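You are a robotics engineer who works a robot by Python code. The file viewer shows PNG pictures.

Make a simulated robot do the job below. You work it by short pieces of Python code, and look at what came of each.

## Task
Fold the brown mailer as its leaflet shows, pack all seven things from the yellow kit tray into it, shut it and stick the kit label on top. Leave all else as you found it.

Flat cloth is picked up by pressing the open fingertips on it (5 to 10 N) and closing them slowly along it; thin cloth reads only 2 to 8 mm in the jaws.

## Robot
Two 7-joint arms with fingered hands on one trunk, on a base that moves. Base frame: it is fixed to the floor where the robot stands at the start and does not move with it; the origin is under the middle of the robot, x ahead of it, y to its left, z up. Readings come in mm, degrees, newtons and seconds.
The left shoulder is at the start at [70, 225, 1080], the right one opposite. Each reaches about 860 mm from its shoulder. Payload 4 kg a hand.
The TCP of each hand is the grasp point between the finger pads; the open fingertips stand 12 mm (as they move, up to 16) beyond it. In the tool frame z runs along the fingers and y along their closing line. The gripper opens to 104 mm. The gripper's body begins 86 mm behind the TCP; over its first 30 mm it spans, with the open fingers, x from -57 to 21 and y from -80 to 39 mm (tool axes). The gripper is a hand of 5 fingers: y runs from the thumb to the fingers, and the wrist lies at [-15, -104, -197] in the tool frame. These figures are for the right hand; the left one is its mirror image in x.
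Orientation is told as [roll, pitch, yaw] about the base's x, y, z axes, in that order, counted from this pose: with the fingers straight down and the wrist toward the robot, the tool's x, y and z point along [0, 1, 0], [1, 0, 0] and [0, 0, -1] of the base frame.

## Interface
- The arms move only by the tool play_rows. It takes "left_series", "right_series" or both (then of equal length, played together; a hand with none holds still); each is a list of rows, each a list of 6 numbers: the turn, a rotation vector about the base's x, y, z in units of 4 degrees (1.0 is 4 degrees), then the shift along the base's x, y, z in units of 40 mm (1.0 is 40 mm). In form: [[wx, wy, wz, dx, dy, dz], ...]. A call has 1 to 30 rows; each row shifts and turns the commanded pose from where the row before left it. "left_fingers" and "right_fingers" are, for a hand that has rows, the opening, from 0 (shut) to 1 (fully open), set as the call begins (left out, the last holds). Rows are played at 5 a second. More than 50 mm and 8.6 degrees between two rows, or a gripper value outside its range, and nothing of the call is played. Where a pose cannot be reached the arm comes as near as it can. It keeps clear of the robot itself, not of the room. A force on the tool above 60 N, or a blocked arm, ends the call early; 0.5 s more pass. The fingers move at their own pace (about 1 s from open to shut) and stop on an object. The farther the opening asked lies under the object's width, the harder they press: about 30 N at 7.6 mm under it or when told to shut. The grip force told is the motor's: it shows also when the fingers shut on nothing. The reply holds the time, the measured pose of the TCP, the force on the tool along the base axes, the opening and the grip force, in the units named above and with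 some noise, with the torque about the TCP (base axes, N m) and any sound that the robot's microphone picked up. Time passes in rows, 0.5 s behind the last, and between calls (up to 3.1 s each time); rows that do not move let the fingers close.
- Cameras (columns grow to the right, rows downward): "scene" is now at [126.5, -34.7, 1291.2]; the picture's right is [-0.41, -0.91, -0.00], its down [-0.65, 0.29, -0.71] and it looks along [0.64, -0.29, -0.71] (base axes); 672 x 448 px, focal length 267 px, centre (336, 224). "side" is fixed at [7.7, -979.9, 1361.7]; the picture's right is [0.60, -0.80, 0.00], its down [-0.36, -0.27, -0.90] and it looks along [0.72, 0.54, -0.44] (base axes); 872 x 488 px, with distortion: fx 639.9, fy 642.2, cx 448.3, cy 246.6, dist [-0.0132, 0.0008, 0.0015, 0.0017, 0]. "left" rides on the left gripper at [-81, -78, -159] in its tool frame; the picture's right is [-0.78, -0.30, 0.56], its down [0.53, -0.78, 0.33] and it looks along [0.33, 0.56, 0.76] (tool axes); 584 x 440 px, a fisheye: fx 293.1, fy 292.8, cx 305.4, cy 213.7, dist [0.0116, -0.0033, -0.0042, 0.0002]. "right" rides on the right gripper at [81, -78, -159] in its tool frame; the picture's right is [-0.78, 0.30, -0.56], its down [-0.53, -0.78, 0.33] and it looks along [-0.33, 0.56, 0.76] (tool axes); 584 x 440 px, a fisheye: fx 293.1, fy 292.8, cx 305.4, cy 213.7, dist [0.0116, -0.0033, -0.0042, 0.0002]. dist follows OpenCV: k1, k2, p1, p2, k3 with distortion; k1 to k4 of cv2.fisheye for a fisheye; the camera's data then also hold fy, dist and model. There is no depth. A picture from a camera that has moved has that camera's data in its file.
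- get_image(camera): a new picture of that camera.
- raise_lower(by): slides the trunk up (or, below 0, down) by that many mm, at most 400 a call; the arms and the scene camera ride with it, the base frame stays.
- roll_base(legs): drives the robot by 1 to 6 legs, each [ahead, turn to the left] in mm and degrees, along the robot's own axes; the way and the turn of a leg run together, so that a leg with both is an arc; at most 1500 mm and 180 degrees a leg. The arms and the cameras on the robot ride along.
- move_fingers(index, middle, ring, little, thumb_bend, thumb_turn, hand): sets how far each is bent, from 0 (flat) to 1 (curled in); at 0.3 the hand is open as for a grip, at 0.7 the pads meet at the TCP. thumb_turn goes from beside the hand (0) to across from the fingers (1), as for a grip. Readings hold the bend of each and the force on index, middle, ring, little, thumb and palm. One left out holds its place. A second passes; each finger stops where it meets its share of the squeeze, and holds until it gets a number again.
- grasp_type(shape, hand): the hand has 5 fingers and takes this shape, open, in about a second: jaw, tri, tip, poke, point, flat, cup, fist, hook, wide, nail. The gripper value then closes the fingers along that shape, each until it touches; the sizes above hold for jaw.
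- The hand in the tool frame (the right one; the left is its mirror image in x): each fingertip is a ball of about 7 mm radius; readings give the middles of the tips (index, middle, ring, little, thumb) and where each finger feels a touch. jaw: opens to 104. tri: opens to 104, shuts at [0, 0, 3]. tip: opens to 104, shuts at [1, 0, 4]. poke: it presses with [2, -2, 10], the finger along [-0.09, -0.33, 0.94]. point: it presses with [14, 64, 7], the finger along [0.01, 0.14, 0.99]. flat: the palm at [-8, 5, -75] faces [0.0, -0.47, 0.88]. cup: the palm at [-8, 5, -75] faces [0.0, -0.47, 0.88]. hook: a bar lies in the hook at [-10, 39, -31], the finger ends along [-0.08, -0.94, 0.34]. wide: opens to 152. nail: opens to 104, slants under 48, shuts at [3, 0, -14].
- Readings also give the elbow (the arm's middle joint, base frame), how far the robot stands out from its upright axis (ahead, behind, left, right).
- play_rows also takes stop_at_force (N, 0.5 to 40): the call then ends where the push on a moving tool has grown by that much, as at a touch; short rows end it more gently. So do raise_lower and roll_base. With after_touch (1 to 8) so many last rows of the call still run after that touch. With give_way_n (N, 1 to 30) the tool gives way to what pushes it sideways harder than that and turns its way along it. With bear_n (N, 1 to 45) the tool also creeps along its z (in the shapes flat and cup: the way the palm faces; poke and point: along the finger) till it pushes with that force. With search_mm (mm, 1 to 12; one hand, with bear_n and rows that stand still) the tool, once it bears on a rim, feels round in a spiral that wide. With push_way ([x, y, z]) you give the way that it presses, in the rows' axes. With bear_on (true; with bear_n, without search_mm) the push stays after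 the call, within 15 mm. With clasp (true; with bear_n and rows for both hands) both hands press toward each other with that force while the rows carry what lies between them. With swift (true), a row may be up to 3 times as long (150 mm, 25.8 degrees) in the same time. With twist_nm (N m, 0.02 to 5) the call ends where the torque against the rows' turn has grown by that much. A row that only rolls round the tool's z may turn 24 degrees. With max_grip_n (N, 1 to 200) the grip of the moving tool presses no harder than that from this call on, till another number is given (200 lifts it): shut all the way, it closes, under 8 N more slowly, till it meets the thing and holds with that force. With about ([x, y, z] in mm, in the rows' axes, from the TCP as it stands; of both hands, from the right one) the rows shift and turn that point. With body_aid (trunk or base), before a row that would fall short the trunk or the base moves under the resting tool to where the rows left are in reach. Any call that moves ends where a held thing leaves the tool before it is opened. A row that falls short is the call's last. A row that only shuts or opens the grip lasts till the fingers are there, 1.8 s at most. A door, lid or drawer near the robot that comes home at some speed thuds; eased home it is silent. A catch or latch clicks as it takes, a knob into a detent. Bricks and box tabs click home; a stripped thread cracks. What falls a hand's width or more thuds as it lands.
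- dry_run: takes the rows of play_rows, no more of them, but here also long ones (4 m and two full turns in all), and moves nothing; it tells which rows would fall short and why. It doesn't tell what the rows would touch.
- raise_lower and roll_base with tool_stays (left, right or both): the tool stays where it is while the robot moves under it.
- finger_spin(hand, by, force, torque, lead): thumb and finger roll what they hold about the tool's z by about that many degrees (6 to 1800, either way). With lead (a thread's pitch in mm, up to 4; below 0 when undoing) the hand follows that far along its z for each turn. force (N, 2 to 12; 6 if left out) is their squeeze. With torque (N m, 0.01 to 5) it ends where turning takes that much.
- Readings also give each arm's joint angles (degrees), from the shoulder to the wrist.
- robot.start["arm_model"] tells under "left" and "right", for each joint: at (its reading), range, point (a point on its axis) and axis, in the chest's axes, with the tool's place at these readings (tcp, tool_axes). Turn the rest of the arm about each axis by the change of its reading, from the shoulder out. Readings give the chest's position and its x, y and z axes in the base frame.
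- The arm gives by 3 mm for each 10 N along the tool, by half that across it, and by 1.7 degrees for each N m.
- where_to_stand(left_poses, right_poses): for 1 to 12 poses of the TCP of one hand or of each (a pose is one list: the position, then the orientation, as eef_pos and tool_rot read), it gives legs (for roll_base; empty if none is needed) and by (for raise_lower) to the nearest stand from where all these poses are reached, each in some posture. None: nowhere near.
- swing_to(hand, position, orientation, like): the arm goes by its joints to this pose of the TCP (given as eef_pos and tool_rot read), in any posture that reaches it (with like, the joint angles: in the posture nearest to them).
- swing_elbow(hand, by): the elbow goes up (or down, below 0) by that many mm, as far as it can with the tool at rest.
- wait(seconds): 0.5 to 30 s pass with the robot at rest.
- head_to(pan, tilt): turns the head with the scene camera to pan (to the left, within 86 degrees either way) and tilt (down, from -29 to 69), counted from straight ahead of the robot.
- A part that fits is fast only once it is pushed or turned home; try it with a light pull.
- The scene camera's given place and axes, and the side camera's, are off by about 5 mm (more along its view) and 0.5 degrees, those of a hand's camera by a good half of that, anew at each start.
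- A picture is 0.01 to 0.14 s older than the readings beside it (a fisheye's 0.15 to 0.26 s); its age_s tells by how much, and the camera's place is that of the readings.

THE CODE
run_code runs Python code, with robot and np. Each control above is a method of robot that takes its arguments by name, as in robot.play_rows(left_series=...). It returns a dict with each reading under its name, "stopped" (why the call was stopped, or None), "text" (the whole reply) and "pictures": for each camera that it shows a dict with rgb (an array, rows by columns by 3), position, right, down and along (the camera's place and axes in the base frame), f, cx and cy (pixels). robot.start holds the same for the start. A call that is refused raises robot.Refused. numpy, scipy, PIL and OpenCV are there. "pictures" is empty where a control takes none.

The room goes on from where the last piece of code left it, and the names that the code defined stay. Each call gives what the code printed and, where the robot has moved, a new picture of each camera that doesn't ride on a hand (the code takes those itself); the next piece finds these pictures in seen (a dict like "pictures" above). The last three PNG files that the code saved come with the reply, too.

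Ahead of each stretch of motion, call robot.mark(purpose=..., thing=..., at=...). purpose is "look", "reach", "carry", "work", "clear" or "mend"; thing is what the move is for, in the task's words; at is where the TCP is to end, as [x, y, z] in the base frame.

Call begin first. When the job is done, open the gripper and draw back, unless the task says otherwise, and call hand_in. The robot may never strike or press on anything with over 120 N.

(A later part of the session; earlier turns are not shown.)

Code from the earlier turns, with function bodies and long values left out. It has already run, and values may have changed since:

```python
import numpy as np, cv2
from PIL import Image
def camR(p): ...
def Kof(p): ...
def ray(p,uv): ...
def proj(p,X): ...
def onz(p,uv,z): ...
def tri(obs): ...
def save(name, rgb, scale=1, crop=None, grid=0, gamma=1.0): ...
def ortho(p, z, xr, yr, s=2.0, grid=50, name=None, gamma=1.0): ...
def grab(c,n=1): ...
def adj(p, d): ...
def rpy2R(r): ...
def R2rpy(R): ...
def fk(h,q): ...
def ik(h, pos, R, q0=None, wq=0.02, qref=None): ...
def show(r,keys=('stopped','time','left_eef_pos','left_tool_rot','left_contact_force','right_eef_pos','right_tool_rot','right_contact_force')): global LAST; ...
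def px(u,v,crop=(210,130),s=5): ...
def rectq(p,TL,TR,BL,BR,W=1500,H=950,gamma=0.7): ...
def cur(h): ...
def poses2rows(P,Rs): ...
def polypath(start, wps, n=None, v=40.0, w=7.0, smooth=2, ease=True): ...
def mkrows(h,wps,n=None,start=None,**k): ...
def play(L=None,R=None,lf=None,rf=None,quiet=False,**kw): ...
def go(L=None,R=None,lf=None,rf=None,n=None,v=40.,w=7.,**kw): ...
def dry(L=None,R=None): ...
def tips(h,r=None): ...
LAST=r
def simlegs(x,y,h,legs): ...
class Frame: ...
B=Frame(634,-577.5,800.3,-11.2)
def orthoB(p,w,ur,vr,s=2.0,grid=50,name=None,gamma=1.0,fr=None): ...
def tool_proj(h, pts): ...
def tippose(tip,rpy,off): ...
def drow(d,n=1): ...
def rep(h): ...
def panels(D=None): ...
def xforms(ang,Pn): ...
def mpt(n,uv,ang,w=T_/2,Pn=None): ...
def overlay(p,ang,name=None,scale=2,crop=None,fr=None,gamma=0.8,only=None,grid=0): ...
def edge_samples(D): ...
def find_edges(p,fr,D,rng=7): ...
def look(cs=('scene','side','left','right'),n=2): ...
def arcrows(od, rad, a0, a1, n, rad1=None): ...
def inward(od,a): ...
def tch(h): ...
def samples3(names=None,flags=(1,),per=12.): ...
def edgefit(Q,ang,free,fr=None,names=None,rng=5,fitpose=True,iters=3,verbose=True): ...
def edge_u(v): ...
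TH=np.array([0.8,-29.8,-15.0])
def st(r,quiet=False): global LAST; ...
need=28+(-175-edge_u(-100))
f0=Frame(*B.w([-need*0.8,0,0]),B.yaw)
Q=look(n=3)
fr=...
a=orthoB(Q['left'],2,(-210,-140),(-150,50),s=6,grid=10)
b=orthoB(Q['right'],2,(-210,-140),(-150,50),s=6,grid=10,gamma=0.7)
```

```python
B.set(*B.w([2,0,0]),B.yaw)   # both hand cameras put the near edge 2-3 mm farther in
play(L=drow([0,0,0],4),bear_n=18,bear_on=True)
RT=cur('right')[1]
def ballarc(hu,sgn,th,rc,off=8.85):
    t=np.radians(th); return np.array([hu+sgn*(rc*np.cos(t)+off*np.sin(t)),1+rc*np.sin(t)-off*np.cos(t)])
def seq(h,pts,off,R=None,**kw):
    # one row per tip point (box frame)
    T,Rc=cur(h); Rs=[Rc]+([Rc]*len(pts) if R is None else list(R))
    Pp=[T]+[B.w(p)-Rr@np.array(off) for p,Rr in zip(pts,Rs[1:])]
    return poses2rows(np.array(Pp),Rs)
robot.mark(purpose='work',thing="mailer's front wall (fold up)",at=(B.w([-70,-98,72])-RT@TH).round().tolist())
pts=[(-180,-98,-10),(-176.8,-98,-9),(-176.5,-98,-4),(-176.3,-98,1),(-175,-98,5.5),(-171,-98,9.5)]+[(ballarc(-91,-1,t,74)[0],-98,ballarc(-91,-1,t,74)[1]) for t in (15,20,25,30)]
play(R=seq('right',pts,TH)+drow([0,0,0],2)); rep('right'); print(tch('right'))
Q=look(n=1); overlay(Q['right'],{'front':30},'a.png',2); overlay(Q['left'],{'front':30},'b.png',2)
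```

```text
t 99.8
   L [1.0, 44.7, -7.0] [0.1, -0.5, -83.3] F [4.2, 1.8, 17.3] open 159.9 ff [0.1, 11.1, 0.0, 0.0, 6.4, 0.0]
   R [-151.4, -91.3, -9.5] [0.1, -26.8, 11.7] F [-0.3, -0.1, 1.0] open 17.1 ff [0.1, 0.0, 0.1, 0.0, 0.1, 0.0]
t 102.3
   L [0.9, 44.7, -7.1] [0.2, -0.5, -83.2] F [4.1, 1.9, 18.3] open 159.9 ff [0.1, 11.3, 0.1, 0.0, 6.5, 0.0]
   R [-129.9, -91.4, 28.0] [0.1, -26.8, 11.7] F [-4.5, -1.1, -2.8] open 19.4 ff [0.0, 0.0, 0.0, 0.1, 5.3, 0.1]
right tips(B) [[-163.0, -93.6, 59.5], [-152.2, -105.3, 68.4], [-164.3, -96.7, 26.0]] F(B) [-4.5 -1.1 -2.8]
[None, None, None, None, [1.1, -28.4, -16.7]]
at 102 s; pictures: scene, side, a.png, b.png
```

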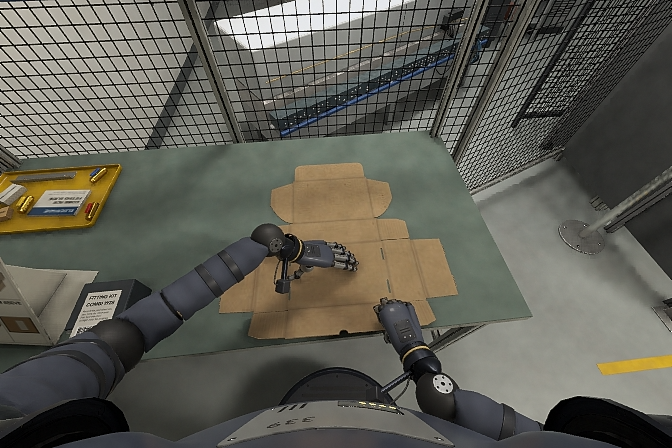

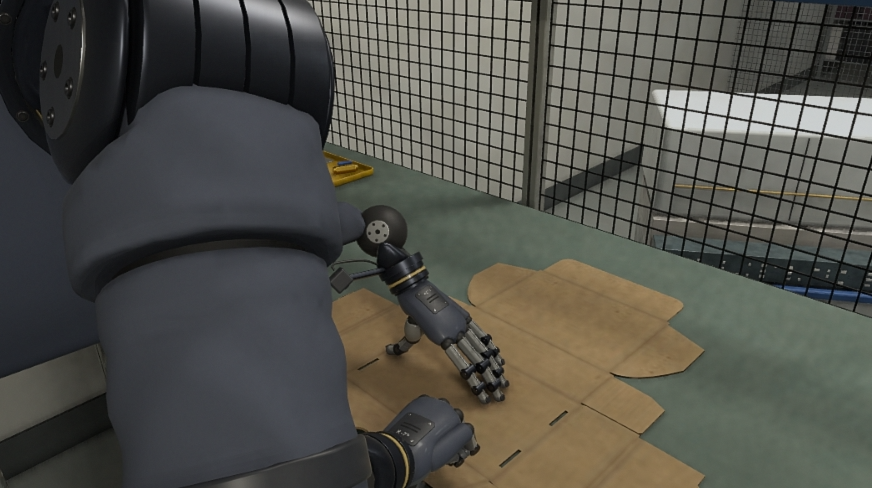

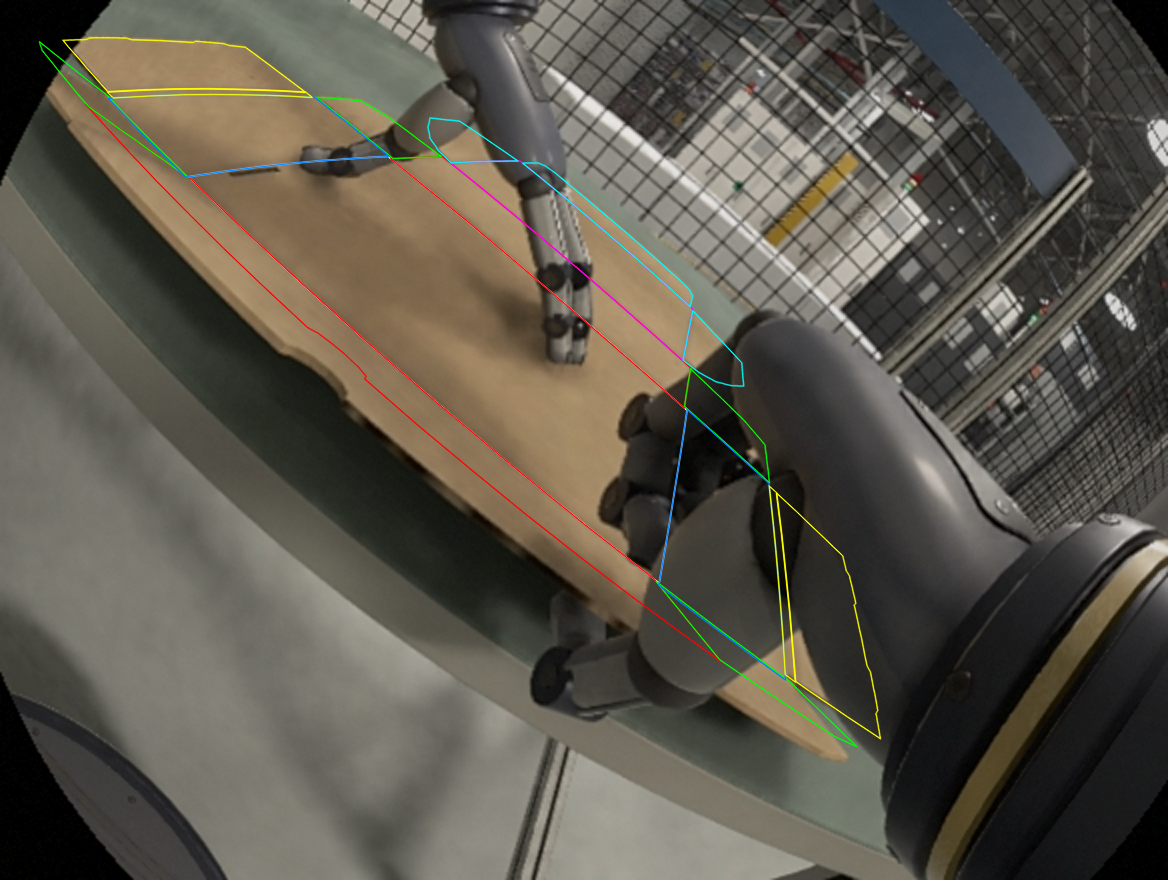

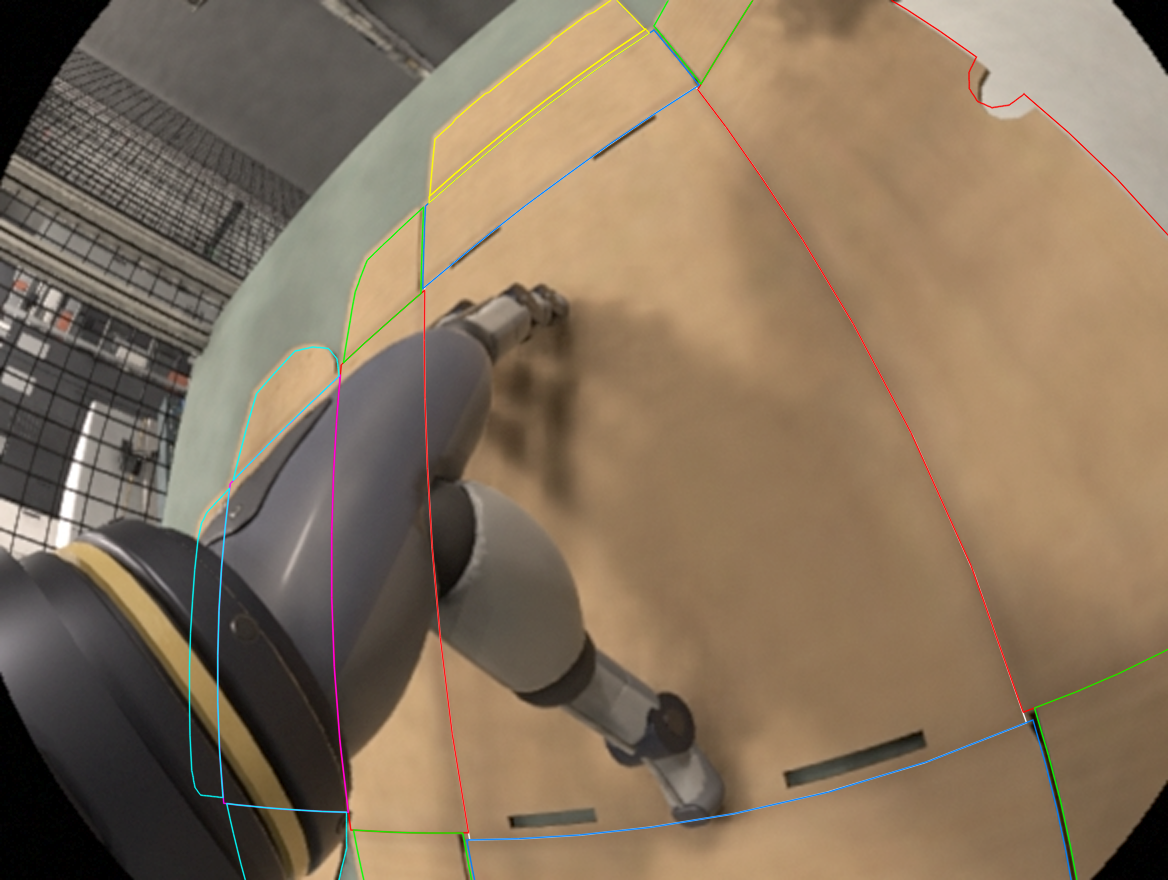

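```python
def arcpts(hu,sgn,v,ths,rcs): return [(ballarc(hu,sgn,t,r)[0],v,ballarc(hu,sgn,t,r)[1]) for t,r in zip(ths,rcs)]
def moment(h,hu=-91):
    t=B.l(tips(h))[4]; F=np.array(LAST[h+'_contact_force'])@B.R; d=t-[hu,0,1]
    print('ball angle',np.degrees(np.arctan2(d[2],-d[0])).round(1),'r',np.hypot(d[0],d[2]).round(1),'M',((d[0]*F[2]-d[2]*F[0])/1000).round(3),'F',F.round(1))
play(R=seq('right',arcpts(-91,-1,-98,np.linspace(37,65,5),np.linspace(73,70,5)),TH)+drow([0,0,0],2),quiet=True); moment('right')
play(R=seq('right',arcpts(-91,-1,-98,np.linspace(72,100,5),[70]*5),TH)+drow([0,0,0],2)); moment('right'); rep('right'); print(tch('right'))
Q=look(n=1); overlay(Q['right'],{'front':95},'a.png',2); overlay(Q['left'],{'front':95},'b.png',2)
```

```text
ball angle 56.4 r 71.7 M 0.325 F [-3.7  0.6 -2.6]
t 105.3
   L [0.7, 44.7, -7.1] [0.2, -0.5, -83.3] F [4.9, 0.6, 16.9] open 159.9 ff [0.0, 11.3, 0.1, 0.0, 6.6, 0.0]
   R [-53.6, -96.1, 72.2] [0.1, -26.7, 11.6] F [-4.4, 1.1, 0.4] open 19.0 ff [0.0, 0.0, 0.2, 0.0, 3.6, 0.1]
ball angle 92.2 r 69.6 M 0.306 F [-4.4  1.1  0.4]
right tips(B) [[-86.7, -98.2, 103.7], [-75.9, -109.9, 112.6], [-88.3, -100.5, 70.6]] F(B) [-4.4  1.1  0.4]
[None, None, None, None, [-0.4, -27.1, -5.4]]
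at 105 s; pictures: scene, side, a.png, b.png
```

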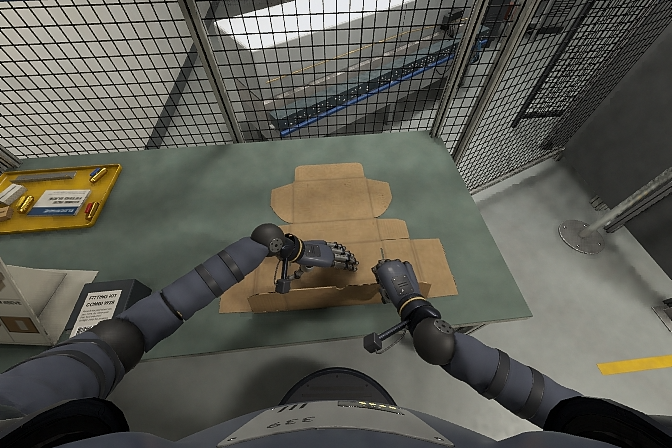

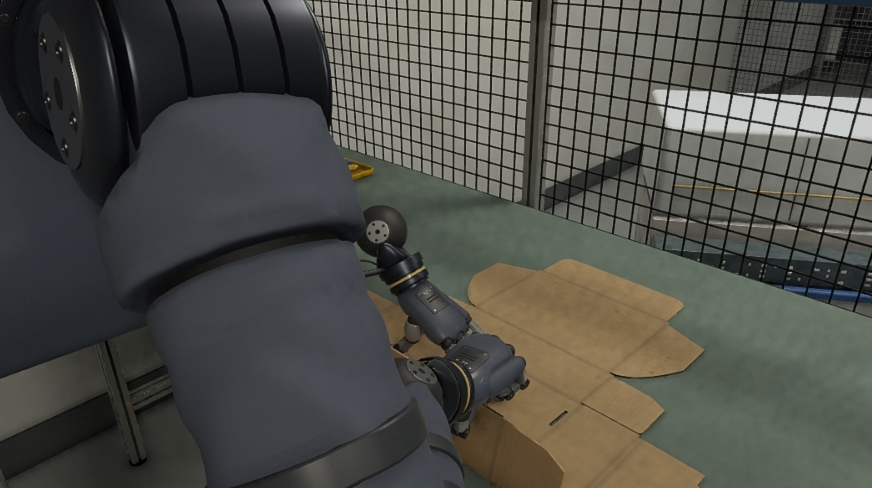

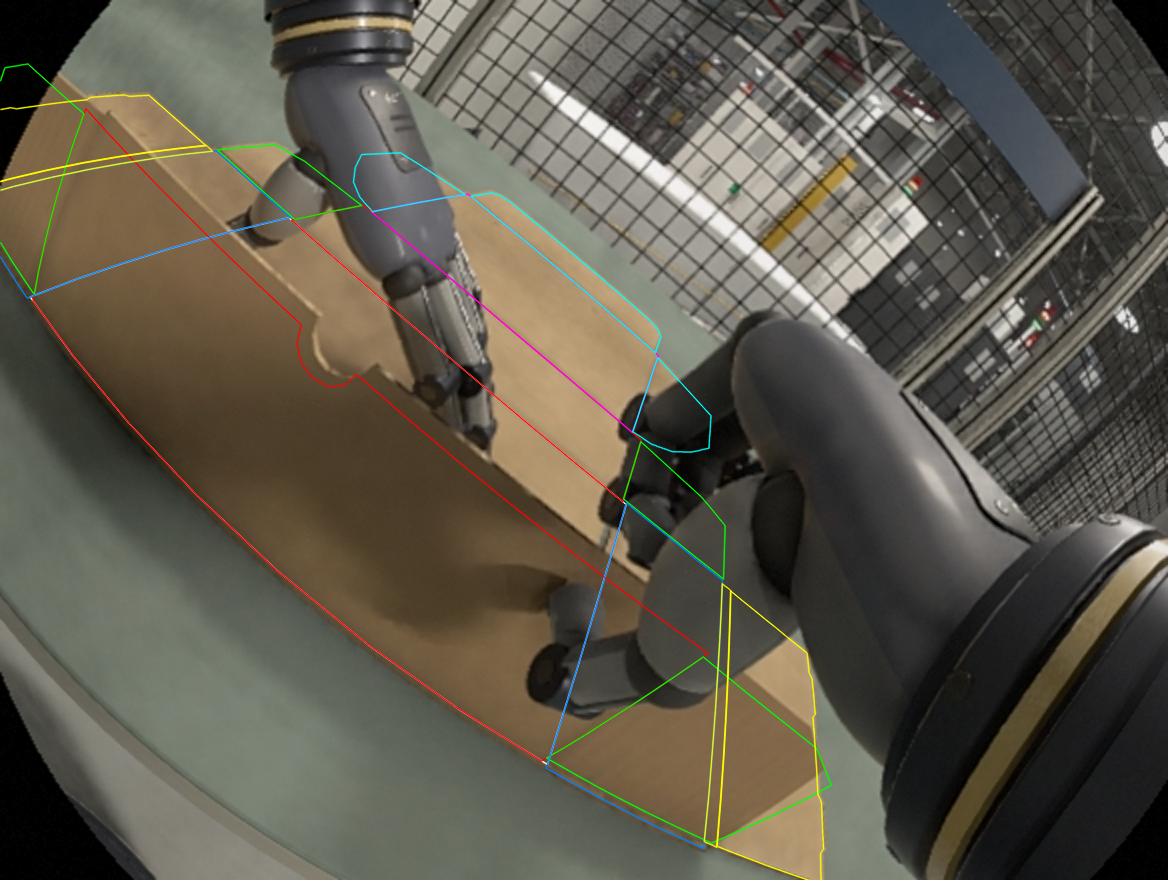

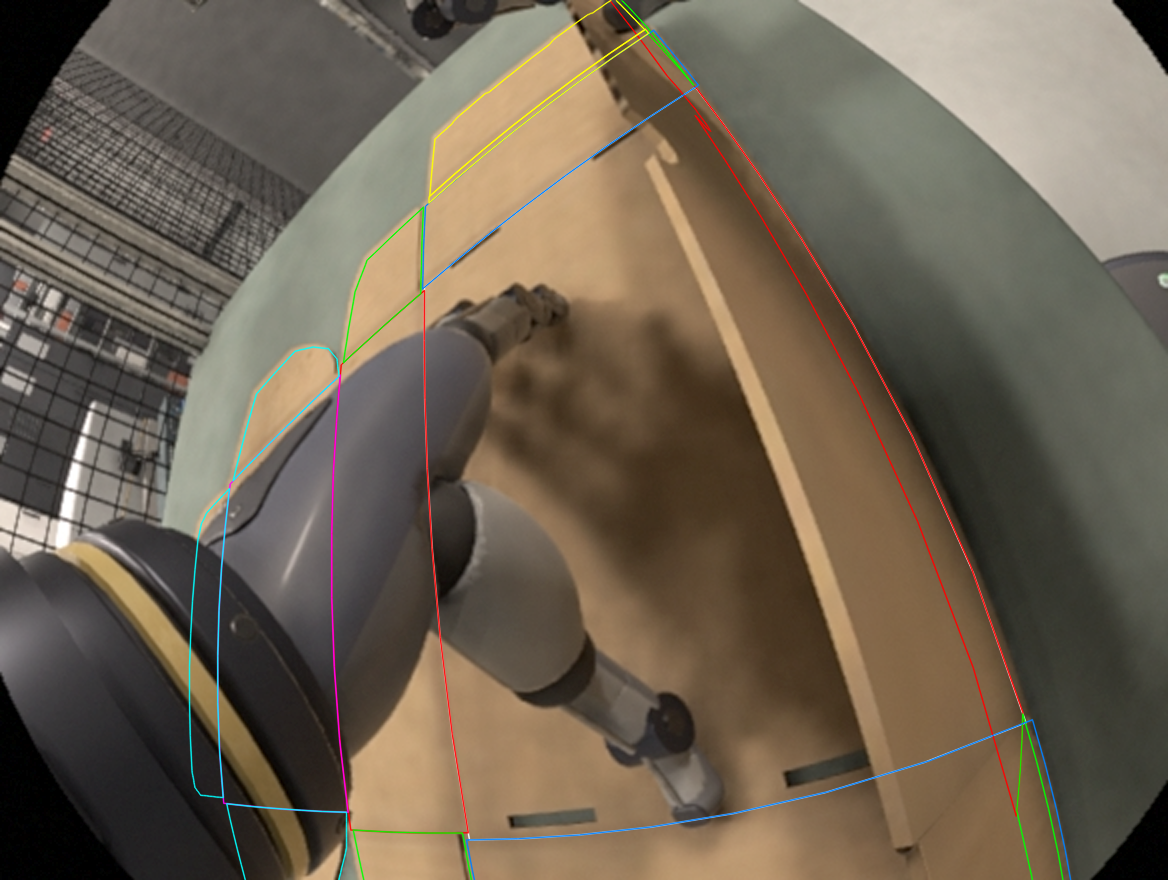

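```python
def angle_from(p,uv,name,pt,ang,rng=(-30,200),w=None):
    best=None
    for a in np.arange(rng[0],rng[1],0.5):
        a2=dict(ang); a2[name]=a
        e=np.linalg.norm(proj(p,B.w(mpt(name if w is None else w,pt,a2)))[0]-uv)
        if best is None or e<best[1]: best=(a,round(float(e),1))
    return best
print('now',angle_from(Q['left'],(905/2,848/2),'front',(-175,135.7),{},(60,140)),angle_from(Q['left'],(653/2,162/2),'front',(-175,10.5),{},(60,140)))
play(R=seq('right',arcpts(-91,-1,-98,[104,108,108],[70]*3),TH),quiet=True); moment('right')
Q1=look(('left',),1)
robot.mark(purpose='clear',thing="mailer's front wall",at=(B.w([-125,-105,80])-RT@TH).round().tolist())
play(R=seq('right',[(-90,-98,71),(-102,-99,72),(-114,-101,75),(-125,-105,80)],TH)); rep('right')
Q=look(n=1)
a=overlay(Q1['left'],{'front':110},None,2,(250,0,584,440)); b=overlay(Q['left'],{'front':90},None,2,(250,0,584,440))
Image.fromarray(np.hstack([a,b])).save('a.png'); overlay(Q['right'],{'front':90},'b.png',2)
```

```text
now (np.float64(104.0), 1.0) (np.float64(104.0), 4.7)
ball angle 103.5 r 69.0 M 0.278 F [-4.  -0.7  0.4]
t 107.6
   L [0.9, 44.6, -7.1] [0.2, -0.5, -83.3] F [3.3, 0.7, 19.0] open 159.9 ff [0.0, 11.4, 0.1, 0.0, 7.1, 0.0]
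   R [-93.5, -99.2, 80.1] [0.0, -26.8, 11.5] F [-0.8, 1.1, -0.3] open 18.0 ff [0.0, 0.0, 0.0, 0.0, 1.4, 0.0]
right tips(B) [[-126.6, -101.1, 111.6], [-115.8, -112.9, 120.5], [-126.6, -104.1, 80.3]] F(B) [-0.8  1.1 -0.3]
at 108 s; pictures: scene, side, a.png, b.png
```

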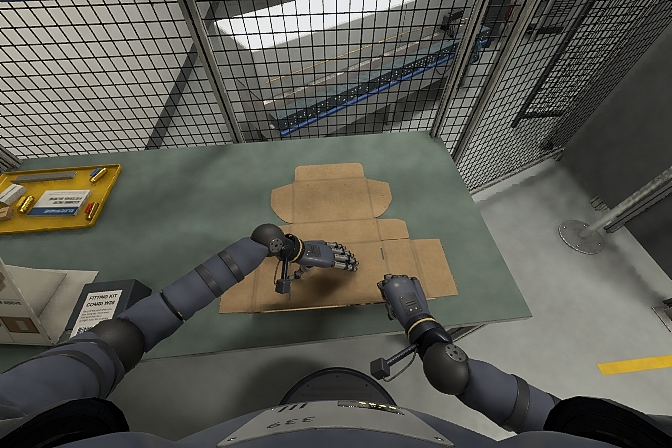

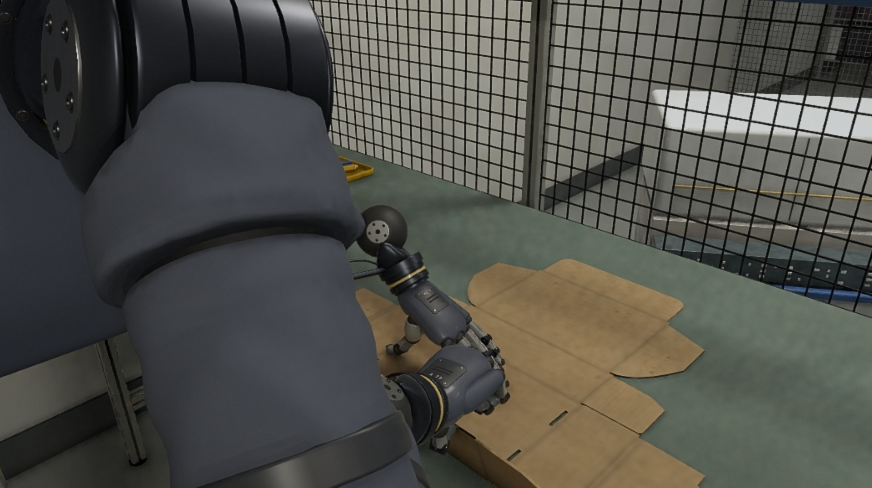

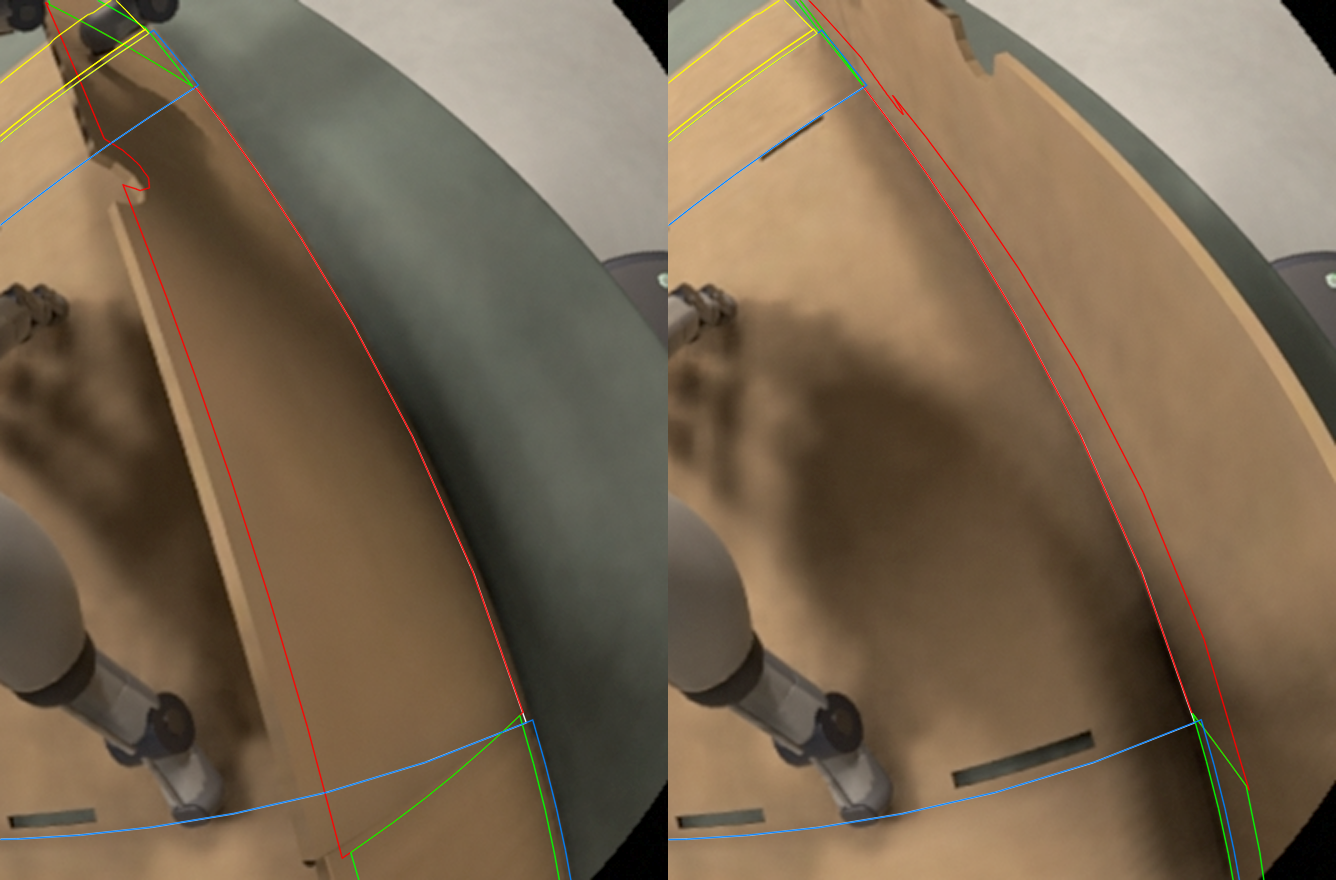

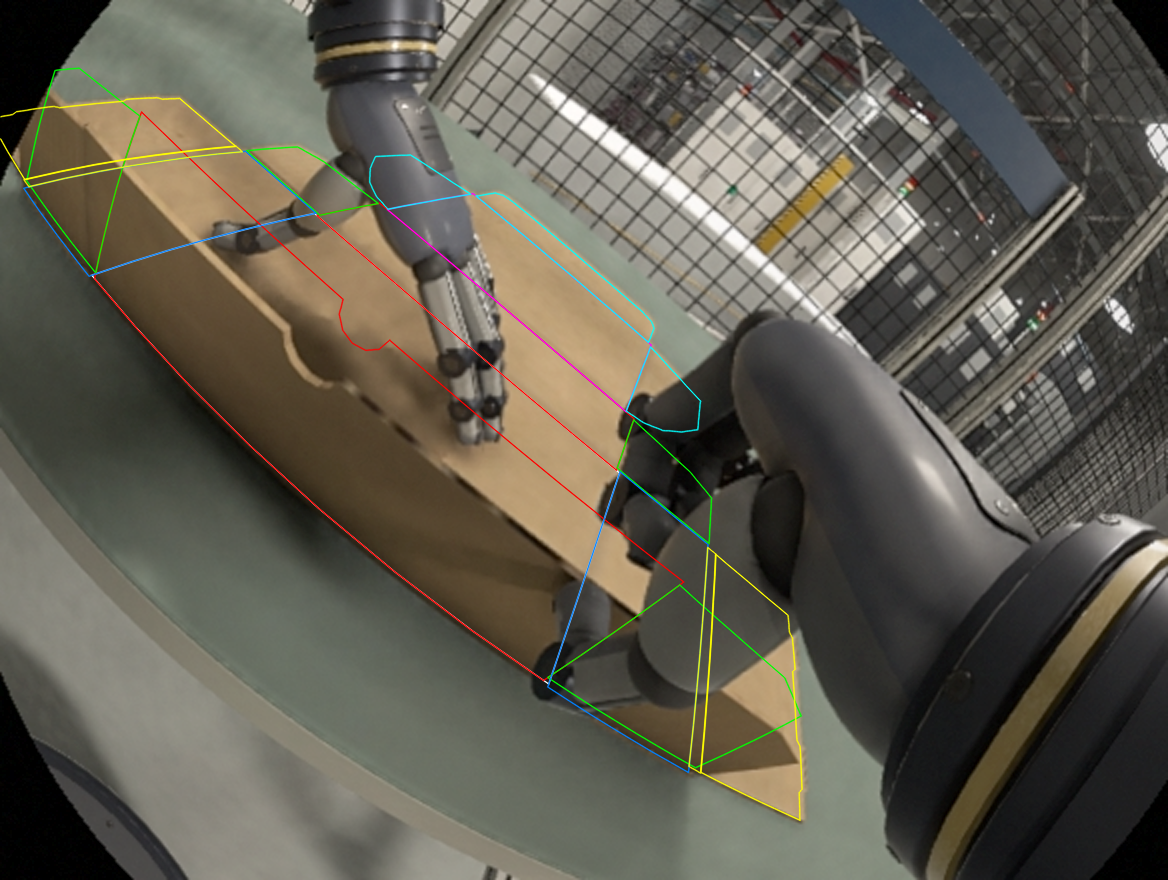

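```python
print(angle_from(Q1['left'],(250+309/2,864/2),'front',(-175,135.7),{},(60,140)),angle_from(Q['left'],(250+(1001-668)/2,54/2),'front',(-175,10.5),{},(30,140)))
r=st(robot.wait(seconds=0.5),True); moment('right'); print(LAST['right_finger forces'])
play(R=seq('right',[(-135,-104,70),(-147,-104,60),(-158,-104,50)],TH)+drow([0,0,0],2)); rep('right'); moment('right')
Q=look(n=1)
overlay(Q['left'],{'front':50},'a.png',2); overlay(Q['right'],{'front':50},'b.png',2)
```

```text
(np.float64(113.5), 2.0) (np.float64(72.5), 2.4)
ball angle 65.9 r 86.9 M 0.035 F [-0.4 -0.3 -0.2]
[0.1, 0.1, 0.1, 0.1, 1.3, 0.0]
t 109.6
   L [0.9, 44.5, -7.1] [0.1, -0.5, -83.3] F [4.0, 1.6, 18.1] open 159.9 ff [0.1, 11.6, 0.0, 0.0, 6.9, 0.0]
   R [-123.9, -97.9, 46.2] [0.0, -26.8, 11.5] F [0.9, -0.4, 0.3] open 15.8 ff [0.1, 0.1, 0.0, 0.0, 0.0, 0.0]
right tips(B) [[-156.7, -99.7, 77.1], [-146.3, -111.6, 86.6], [-156.7, -103.5, 46.0]] F(B) [ 0.9 -0.4  0.3]
ball angle 34.4 r 79.6 M -0.058 F [ 0.9 -0.4  0.3]
at 110 s; pictures: scene, side, a.png, b.png
```

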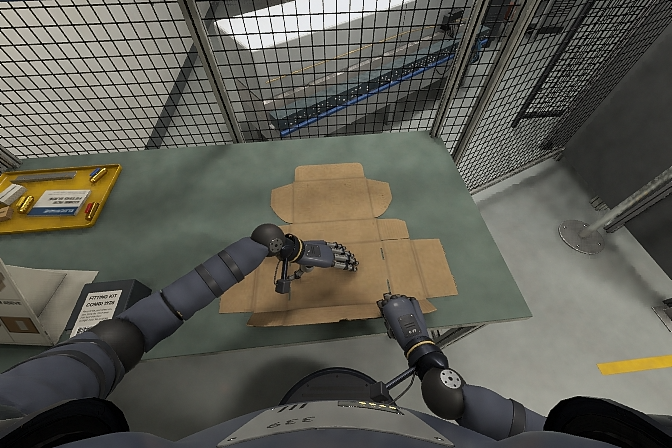

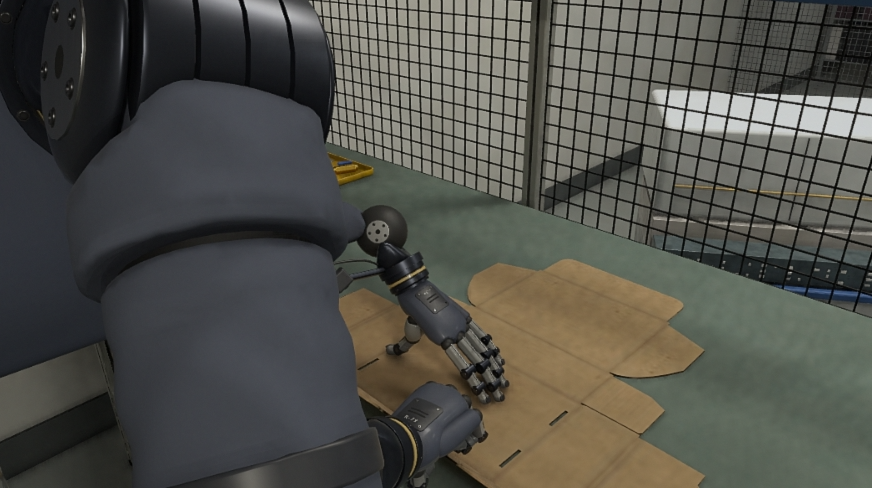

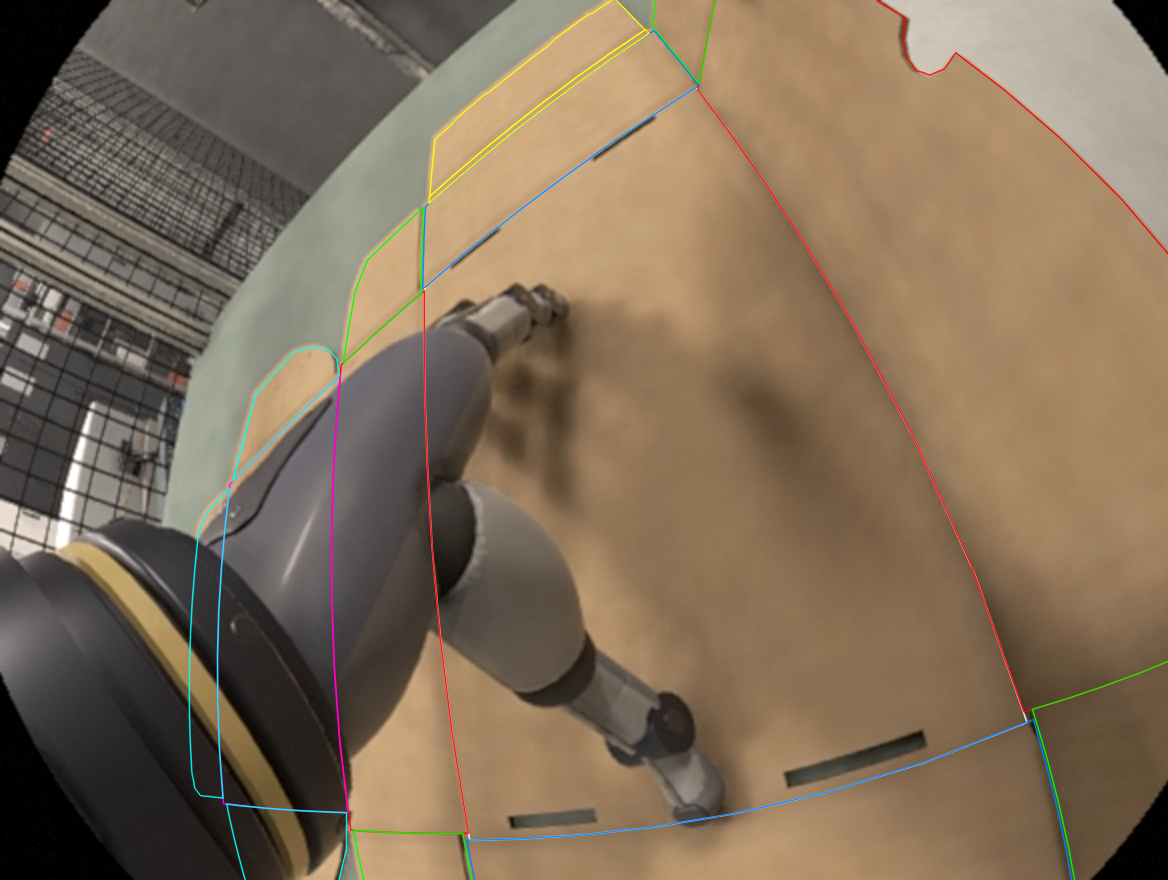

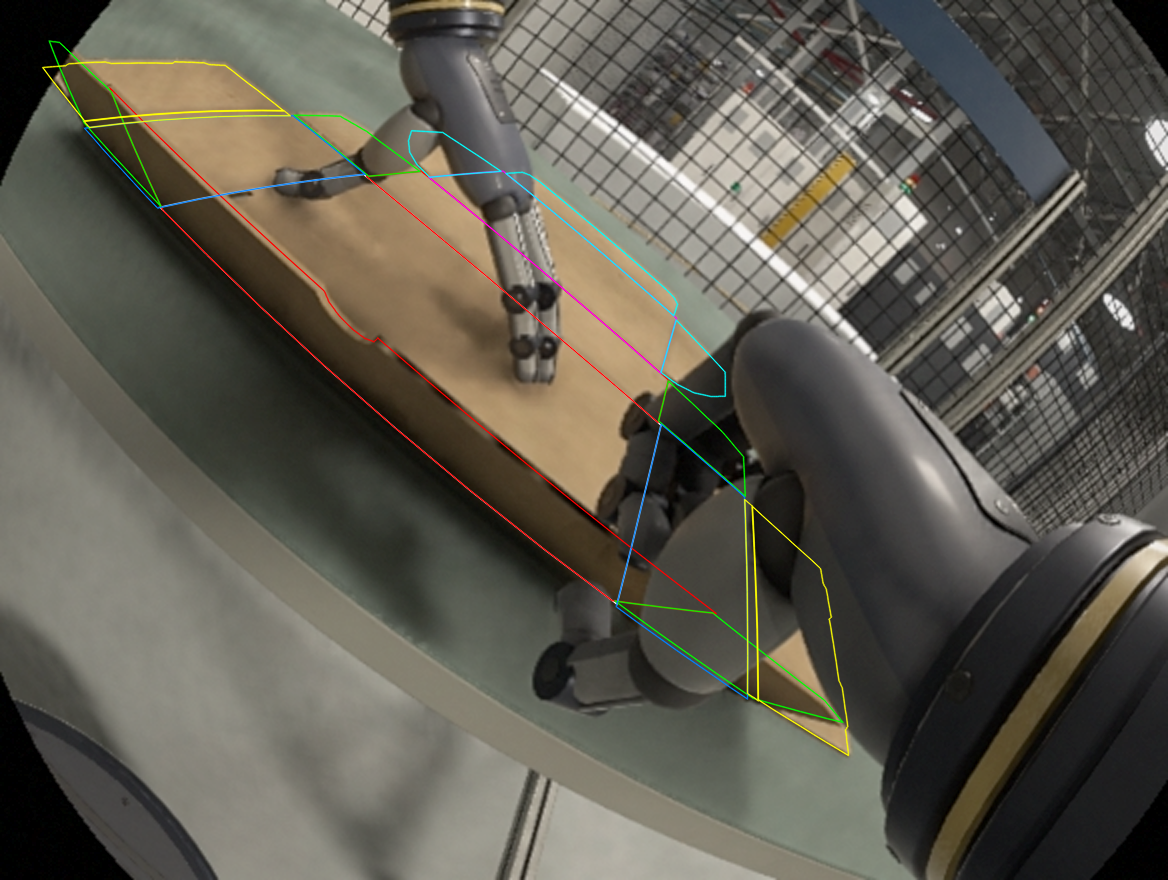

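```python
def unhold(h,extra=6):
    F=np.array(LAST[h+'_contact_force']); return max(0,F[2])*0.55+extra
robot.mark(purpose='work',thing="mailer's base (hold it down)",at=B.w([42,45,-7]).round().tolist())
up=unhold('left')
play(L=drow([4,0,up*0.7])+drow([8,0,up*0.3])+drow([20,0,0])+drow([9,0,-3])); 
play(L=drow([0,0,-2],1)+drow([0,0,0],4),bear_n=14,bear_on=True)
def polar(hu,sgn,v,angs,r): return [(hu+sgn*r*np.cos(np.radians(a)),v,1+r*np.sin(np.radians(a))) for a in angs]
robot.mark(purpose='work',thing="mailer's front wall (overbend the crease)",at=(B.w([-32,-98,36])-RT@TH).round().tolist())
play(R=seq('right',polar(-91,-1,-100,[45,58,72,86,100,113,125,136,144,149,149,149],70),TH)); moment('right')
Q1=look(('left','scene'),1)
play(R=seq('right',polar(-91,-1,-100,[140,128,114,100,92,92,92],70),TH)); moment('right')
Q=look(('left','scene'),1)
a=overlay(Q1['left'],{'front':157},None,2,(200,0,584,440)); b=overlay(Q['left'],{'front':100},None,2,(200,0,584,440))
Image.fromarray(np.hstack([a,b])).save('a.png')
```

```text
t 110.6
   L [3.4, 46.2, -0.6] [-0.6, 0.0, -84.1] F [-0.3, 0.1, -0.4] open 158.7 ff [0.1, 0.1, 0.0, 0.1, 0.1, 0.1]
   R [-123.6, -97.9, 46.5] [0.0, -26.8, 11.5] F [0.2, -0.5, 0.0] open 16.7 ff [0.0, 0.1, 0.0, 0.1, 0.1, 0.0]
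   >> stopped in row 3 (left hand): the held thing left the tool; the commanded pose is now the measured one
t 111.9
   L [6.5, 44.8, -5.7] [0.1, -1.1, -84.2] F [-0.8, 3.9, 15.3] open 159.4 ff [0.0, 10.5, 0.0, 0.1, 5.2, 0.0]
   R [-124.1, -97.5, 46.3] [-0.1, -26.8, 11.6] F [0.2, 0.6, 0.3] open 16.7 ff [0.1, 0.0, 0.1, 0.0, 0.1, 0.0]
t 114.8
   L [2.1, 44.3, -8.1] [0.1, -0.5, -84.6] F [-3.3, 1.8, 15.6] open 160.0 ff [0.0, 8.7, 0.0, 0.0, 6.9, 0.1]
   R [-0.5, -93.4, 42.4] [-0.0, -26.8, 11.6] F [-5.0, 0.5, 11.0] open 15.2 ff [0.0, 0.0, 0.0, 0.1, 11.7, 0.1]
ball angle 143.5 r 73.0 M 0.863 F [-5.   0.5 11. ]
t 116.7
   L [6.9, 43.5, -6.2] [0.1, -0.8, -83.7] F [1.1, 0.6, 14.0] open 159.7 ff [0.1, 8.7, 0.0, 0.0, 5.2, 0.1]
   R [-52.9, -93.8, 66.3] [-0.0, -26.8, 11.6] F [-1.2, -0.9, -0.1] open 16.7 ff [0.0, 0.0, 0.0, 0.0, 0.6, 0.0]
ball angle 94.5 r 65.2 M 0.077 F [-1.2 -0.9 -0.1]
at 117 s; pictures: scene, side, a.png
```

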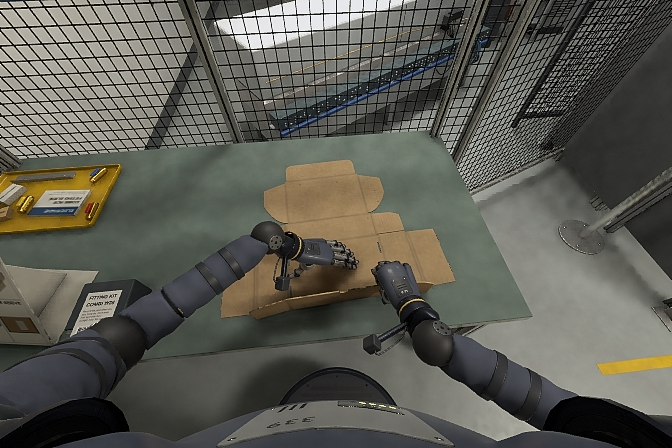

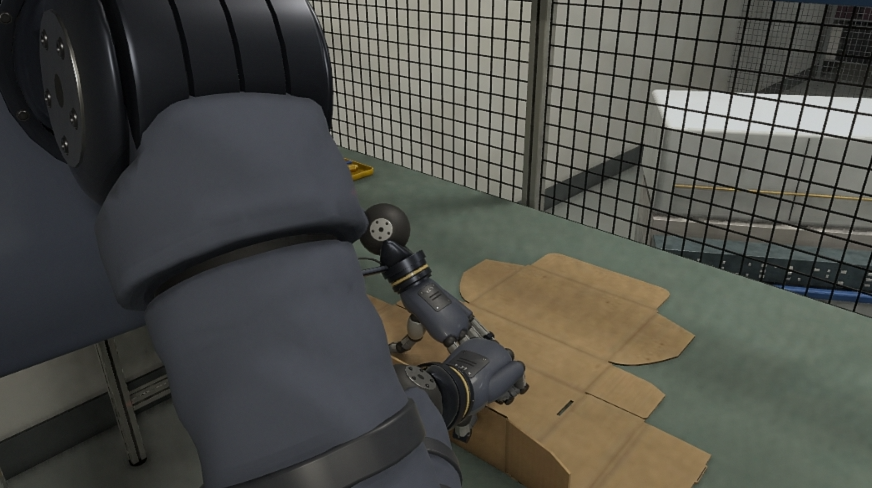

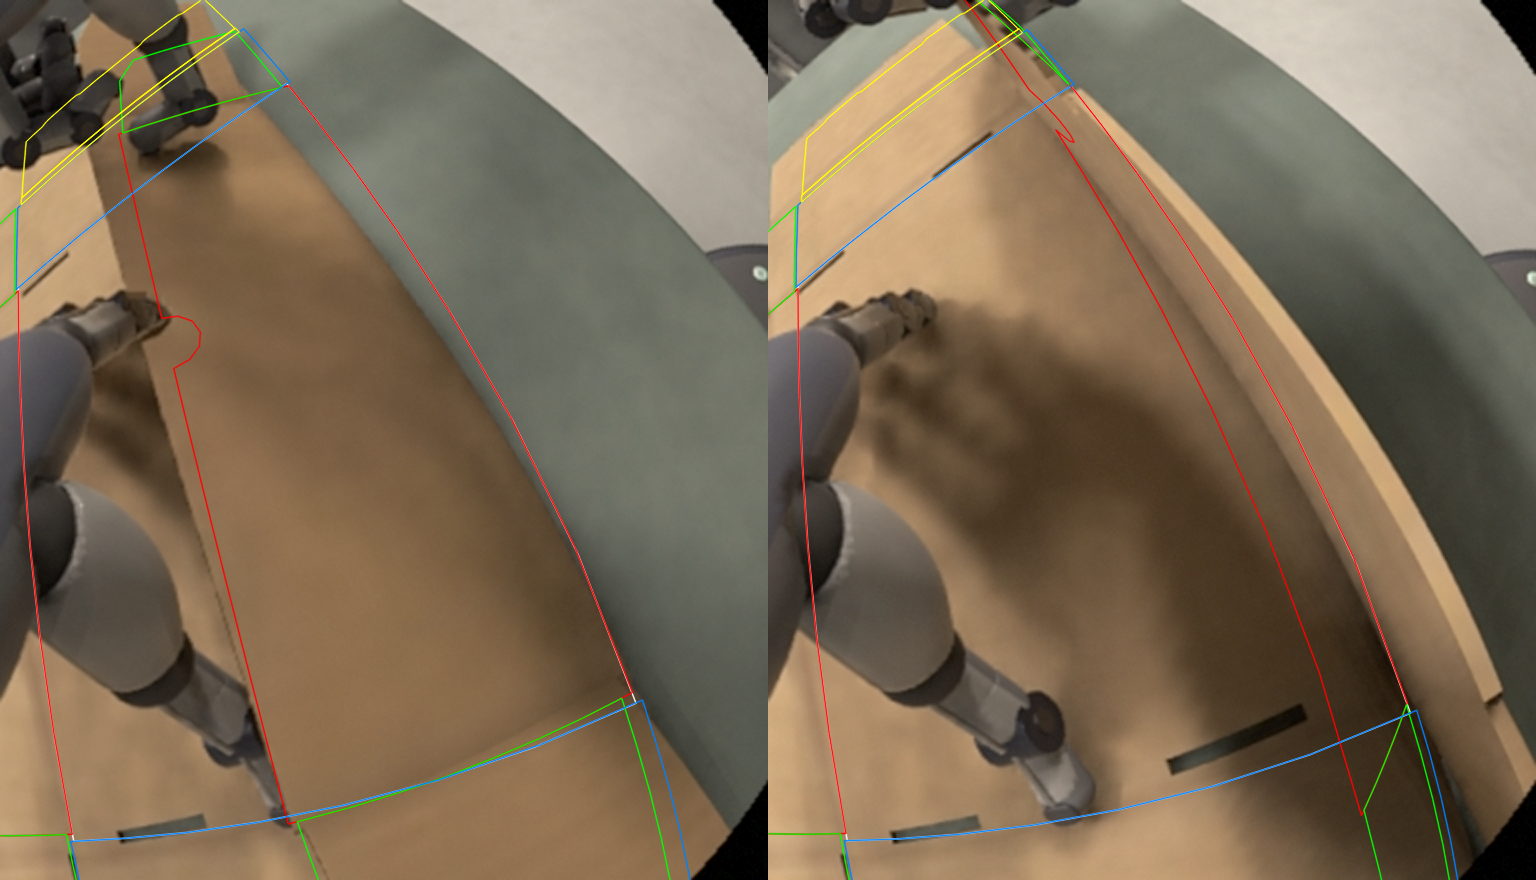

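```python
class Stop(Exception): pass
_play=play
def play(L=None,R=None,lf=None,rf=None,quiet=False,okstop=False,**kw):
    r=_play(L,R,lf,rf,quiet,**kw)
    if r['stopped'] and not okstop and 'stop_at_force' not in kw: raise Stop(r['stopped'])
    if 'out of reach' in r['text'] and not okstop: raise Stop('reach')
    return r
Q=look(n=2)
flat=[n for n in panels() if n not in ('front','earFL','earFR')]
fr,ang=edgefit({c:Q[c] for c in ['scene','side']},{},[],fr=Frame(*B.w([10,0,0]),-2.5),rng=7,names=flat,iters=5)
fr,ang=edgefit(Q,{},[],fr=fr,rng=3,names=flat)
B.set(*fr.o,fr.yaw); rep('right'); rep('left')
print(angle_from(Q['left'],(200+(1493-768)/2,698/2),'front',(-175,135.7),{},(60,140)),angle_from(Q['left'],(200+(1075-768)/2,92/2),'front',(-175,10.5),{},(60,140)))
print('max',angle_from(Q1['left'],(200+290/2,826/2),'front',(-175,135.7),{},(100,180)))
overlay(Q['left'],{'front':88},'a.png',2); overlay(Q['scene'],{'front':88},'b.png',4,(200,140,480,360))
```

```text
pose [ 586.7 -572.    -2.9] {} n [80, 65] rms 0.21
pose [ 586.7 -571.8   -2.9] {} n [81, 67, 10, 53] rms 0.45
right tips(B) [[-103.0, -90.4, 98.1], [-93.2, -101.9, 106.7], [-103.2, -93.6, 66.0]] F(B) [-1.3 -0.8 -0.1]
left tips(B) [[-6.7, -47.6, 12.5], [10.4, -57.7, 8.0], [-3.6, 125.7, 9.1]] F(B) [ 1.2  0.5 14. ]
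(np.float64(88.5), 0.5) (np.float64(88.0), 0.6)
max (np.float64(149.5), 0.1)
at 117 s; pictures: a.png, b.png
```

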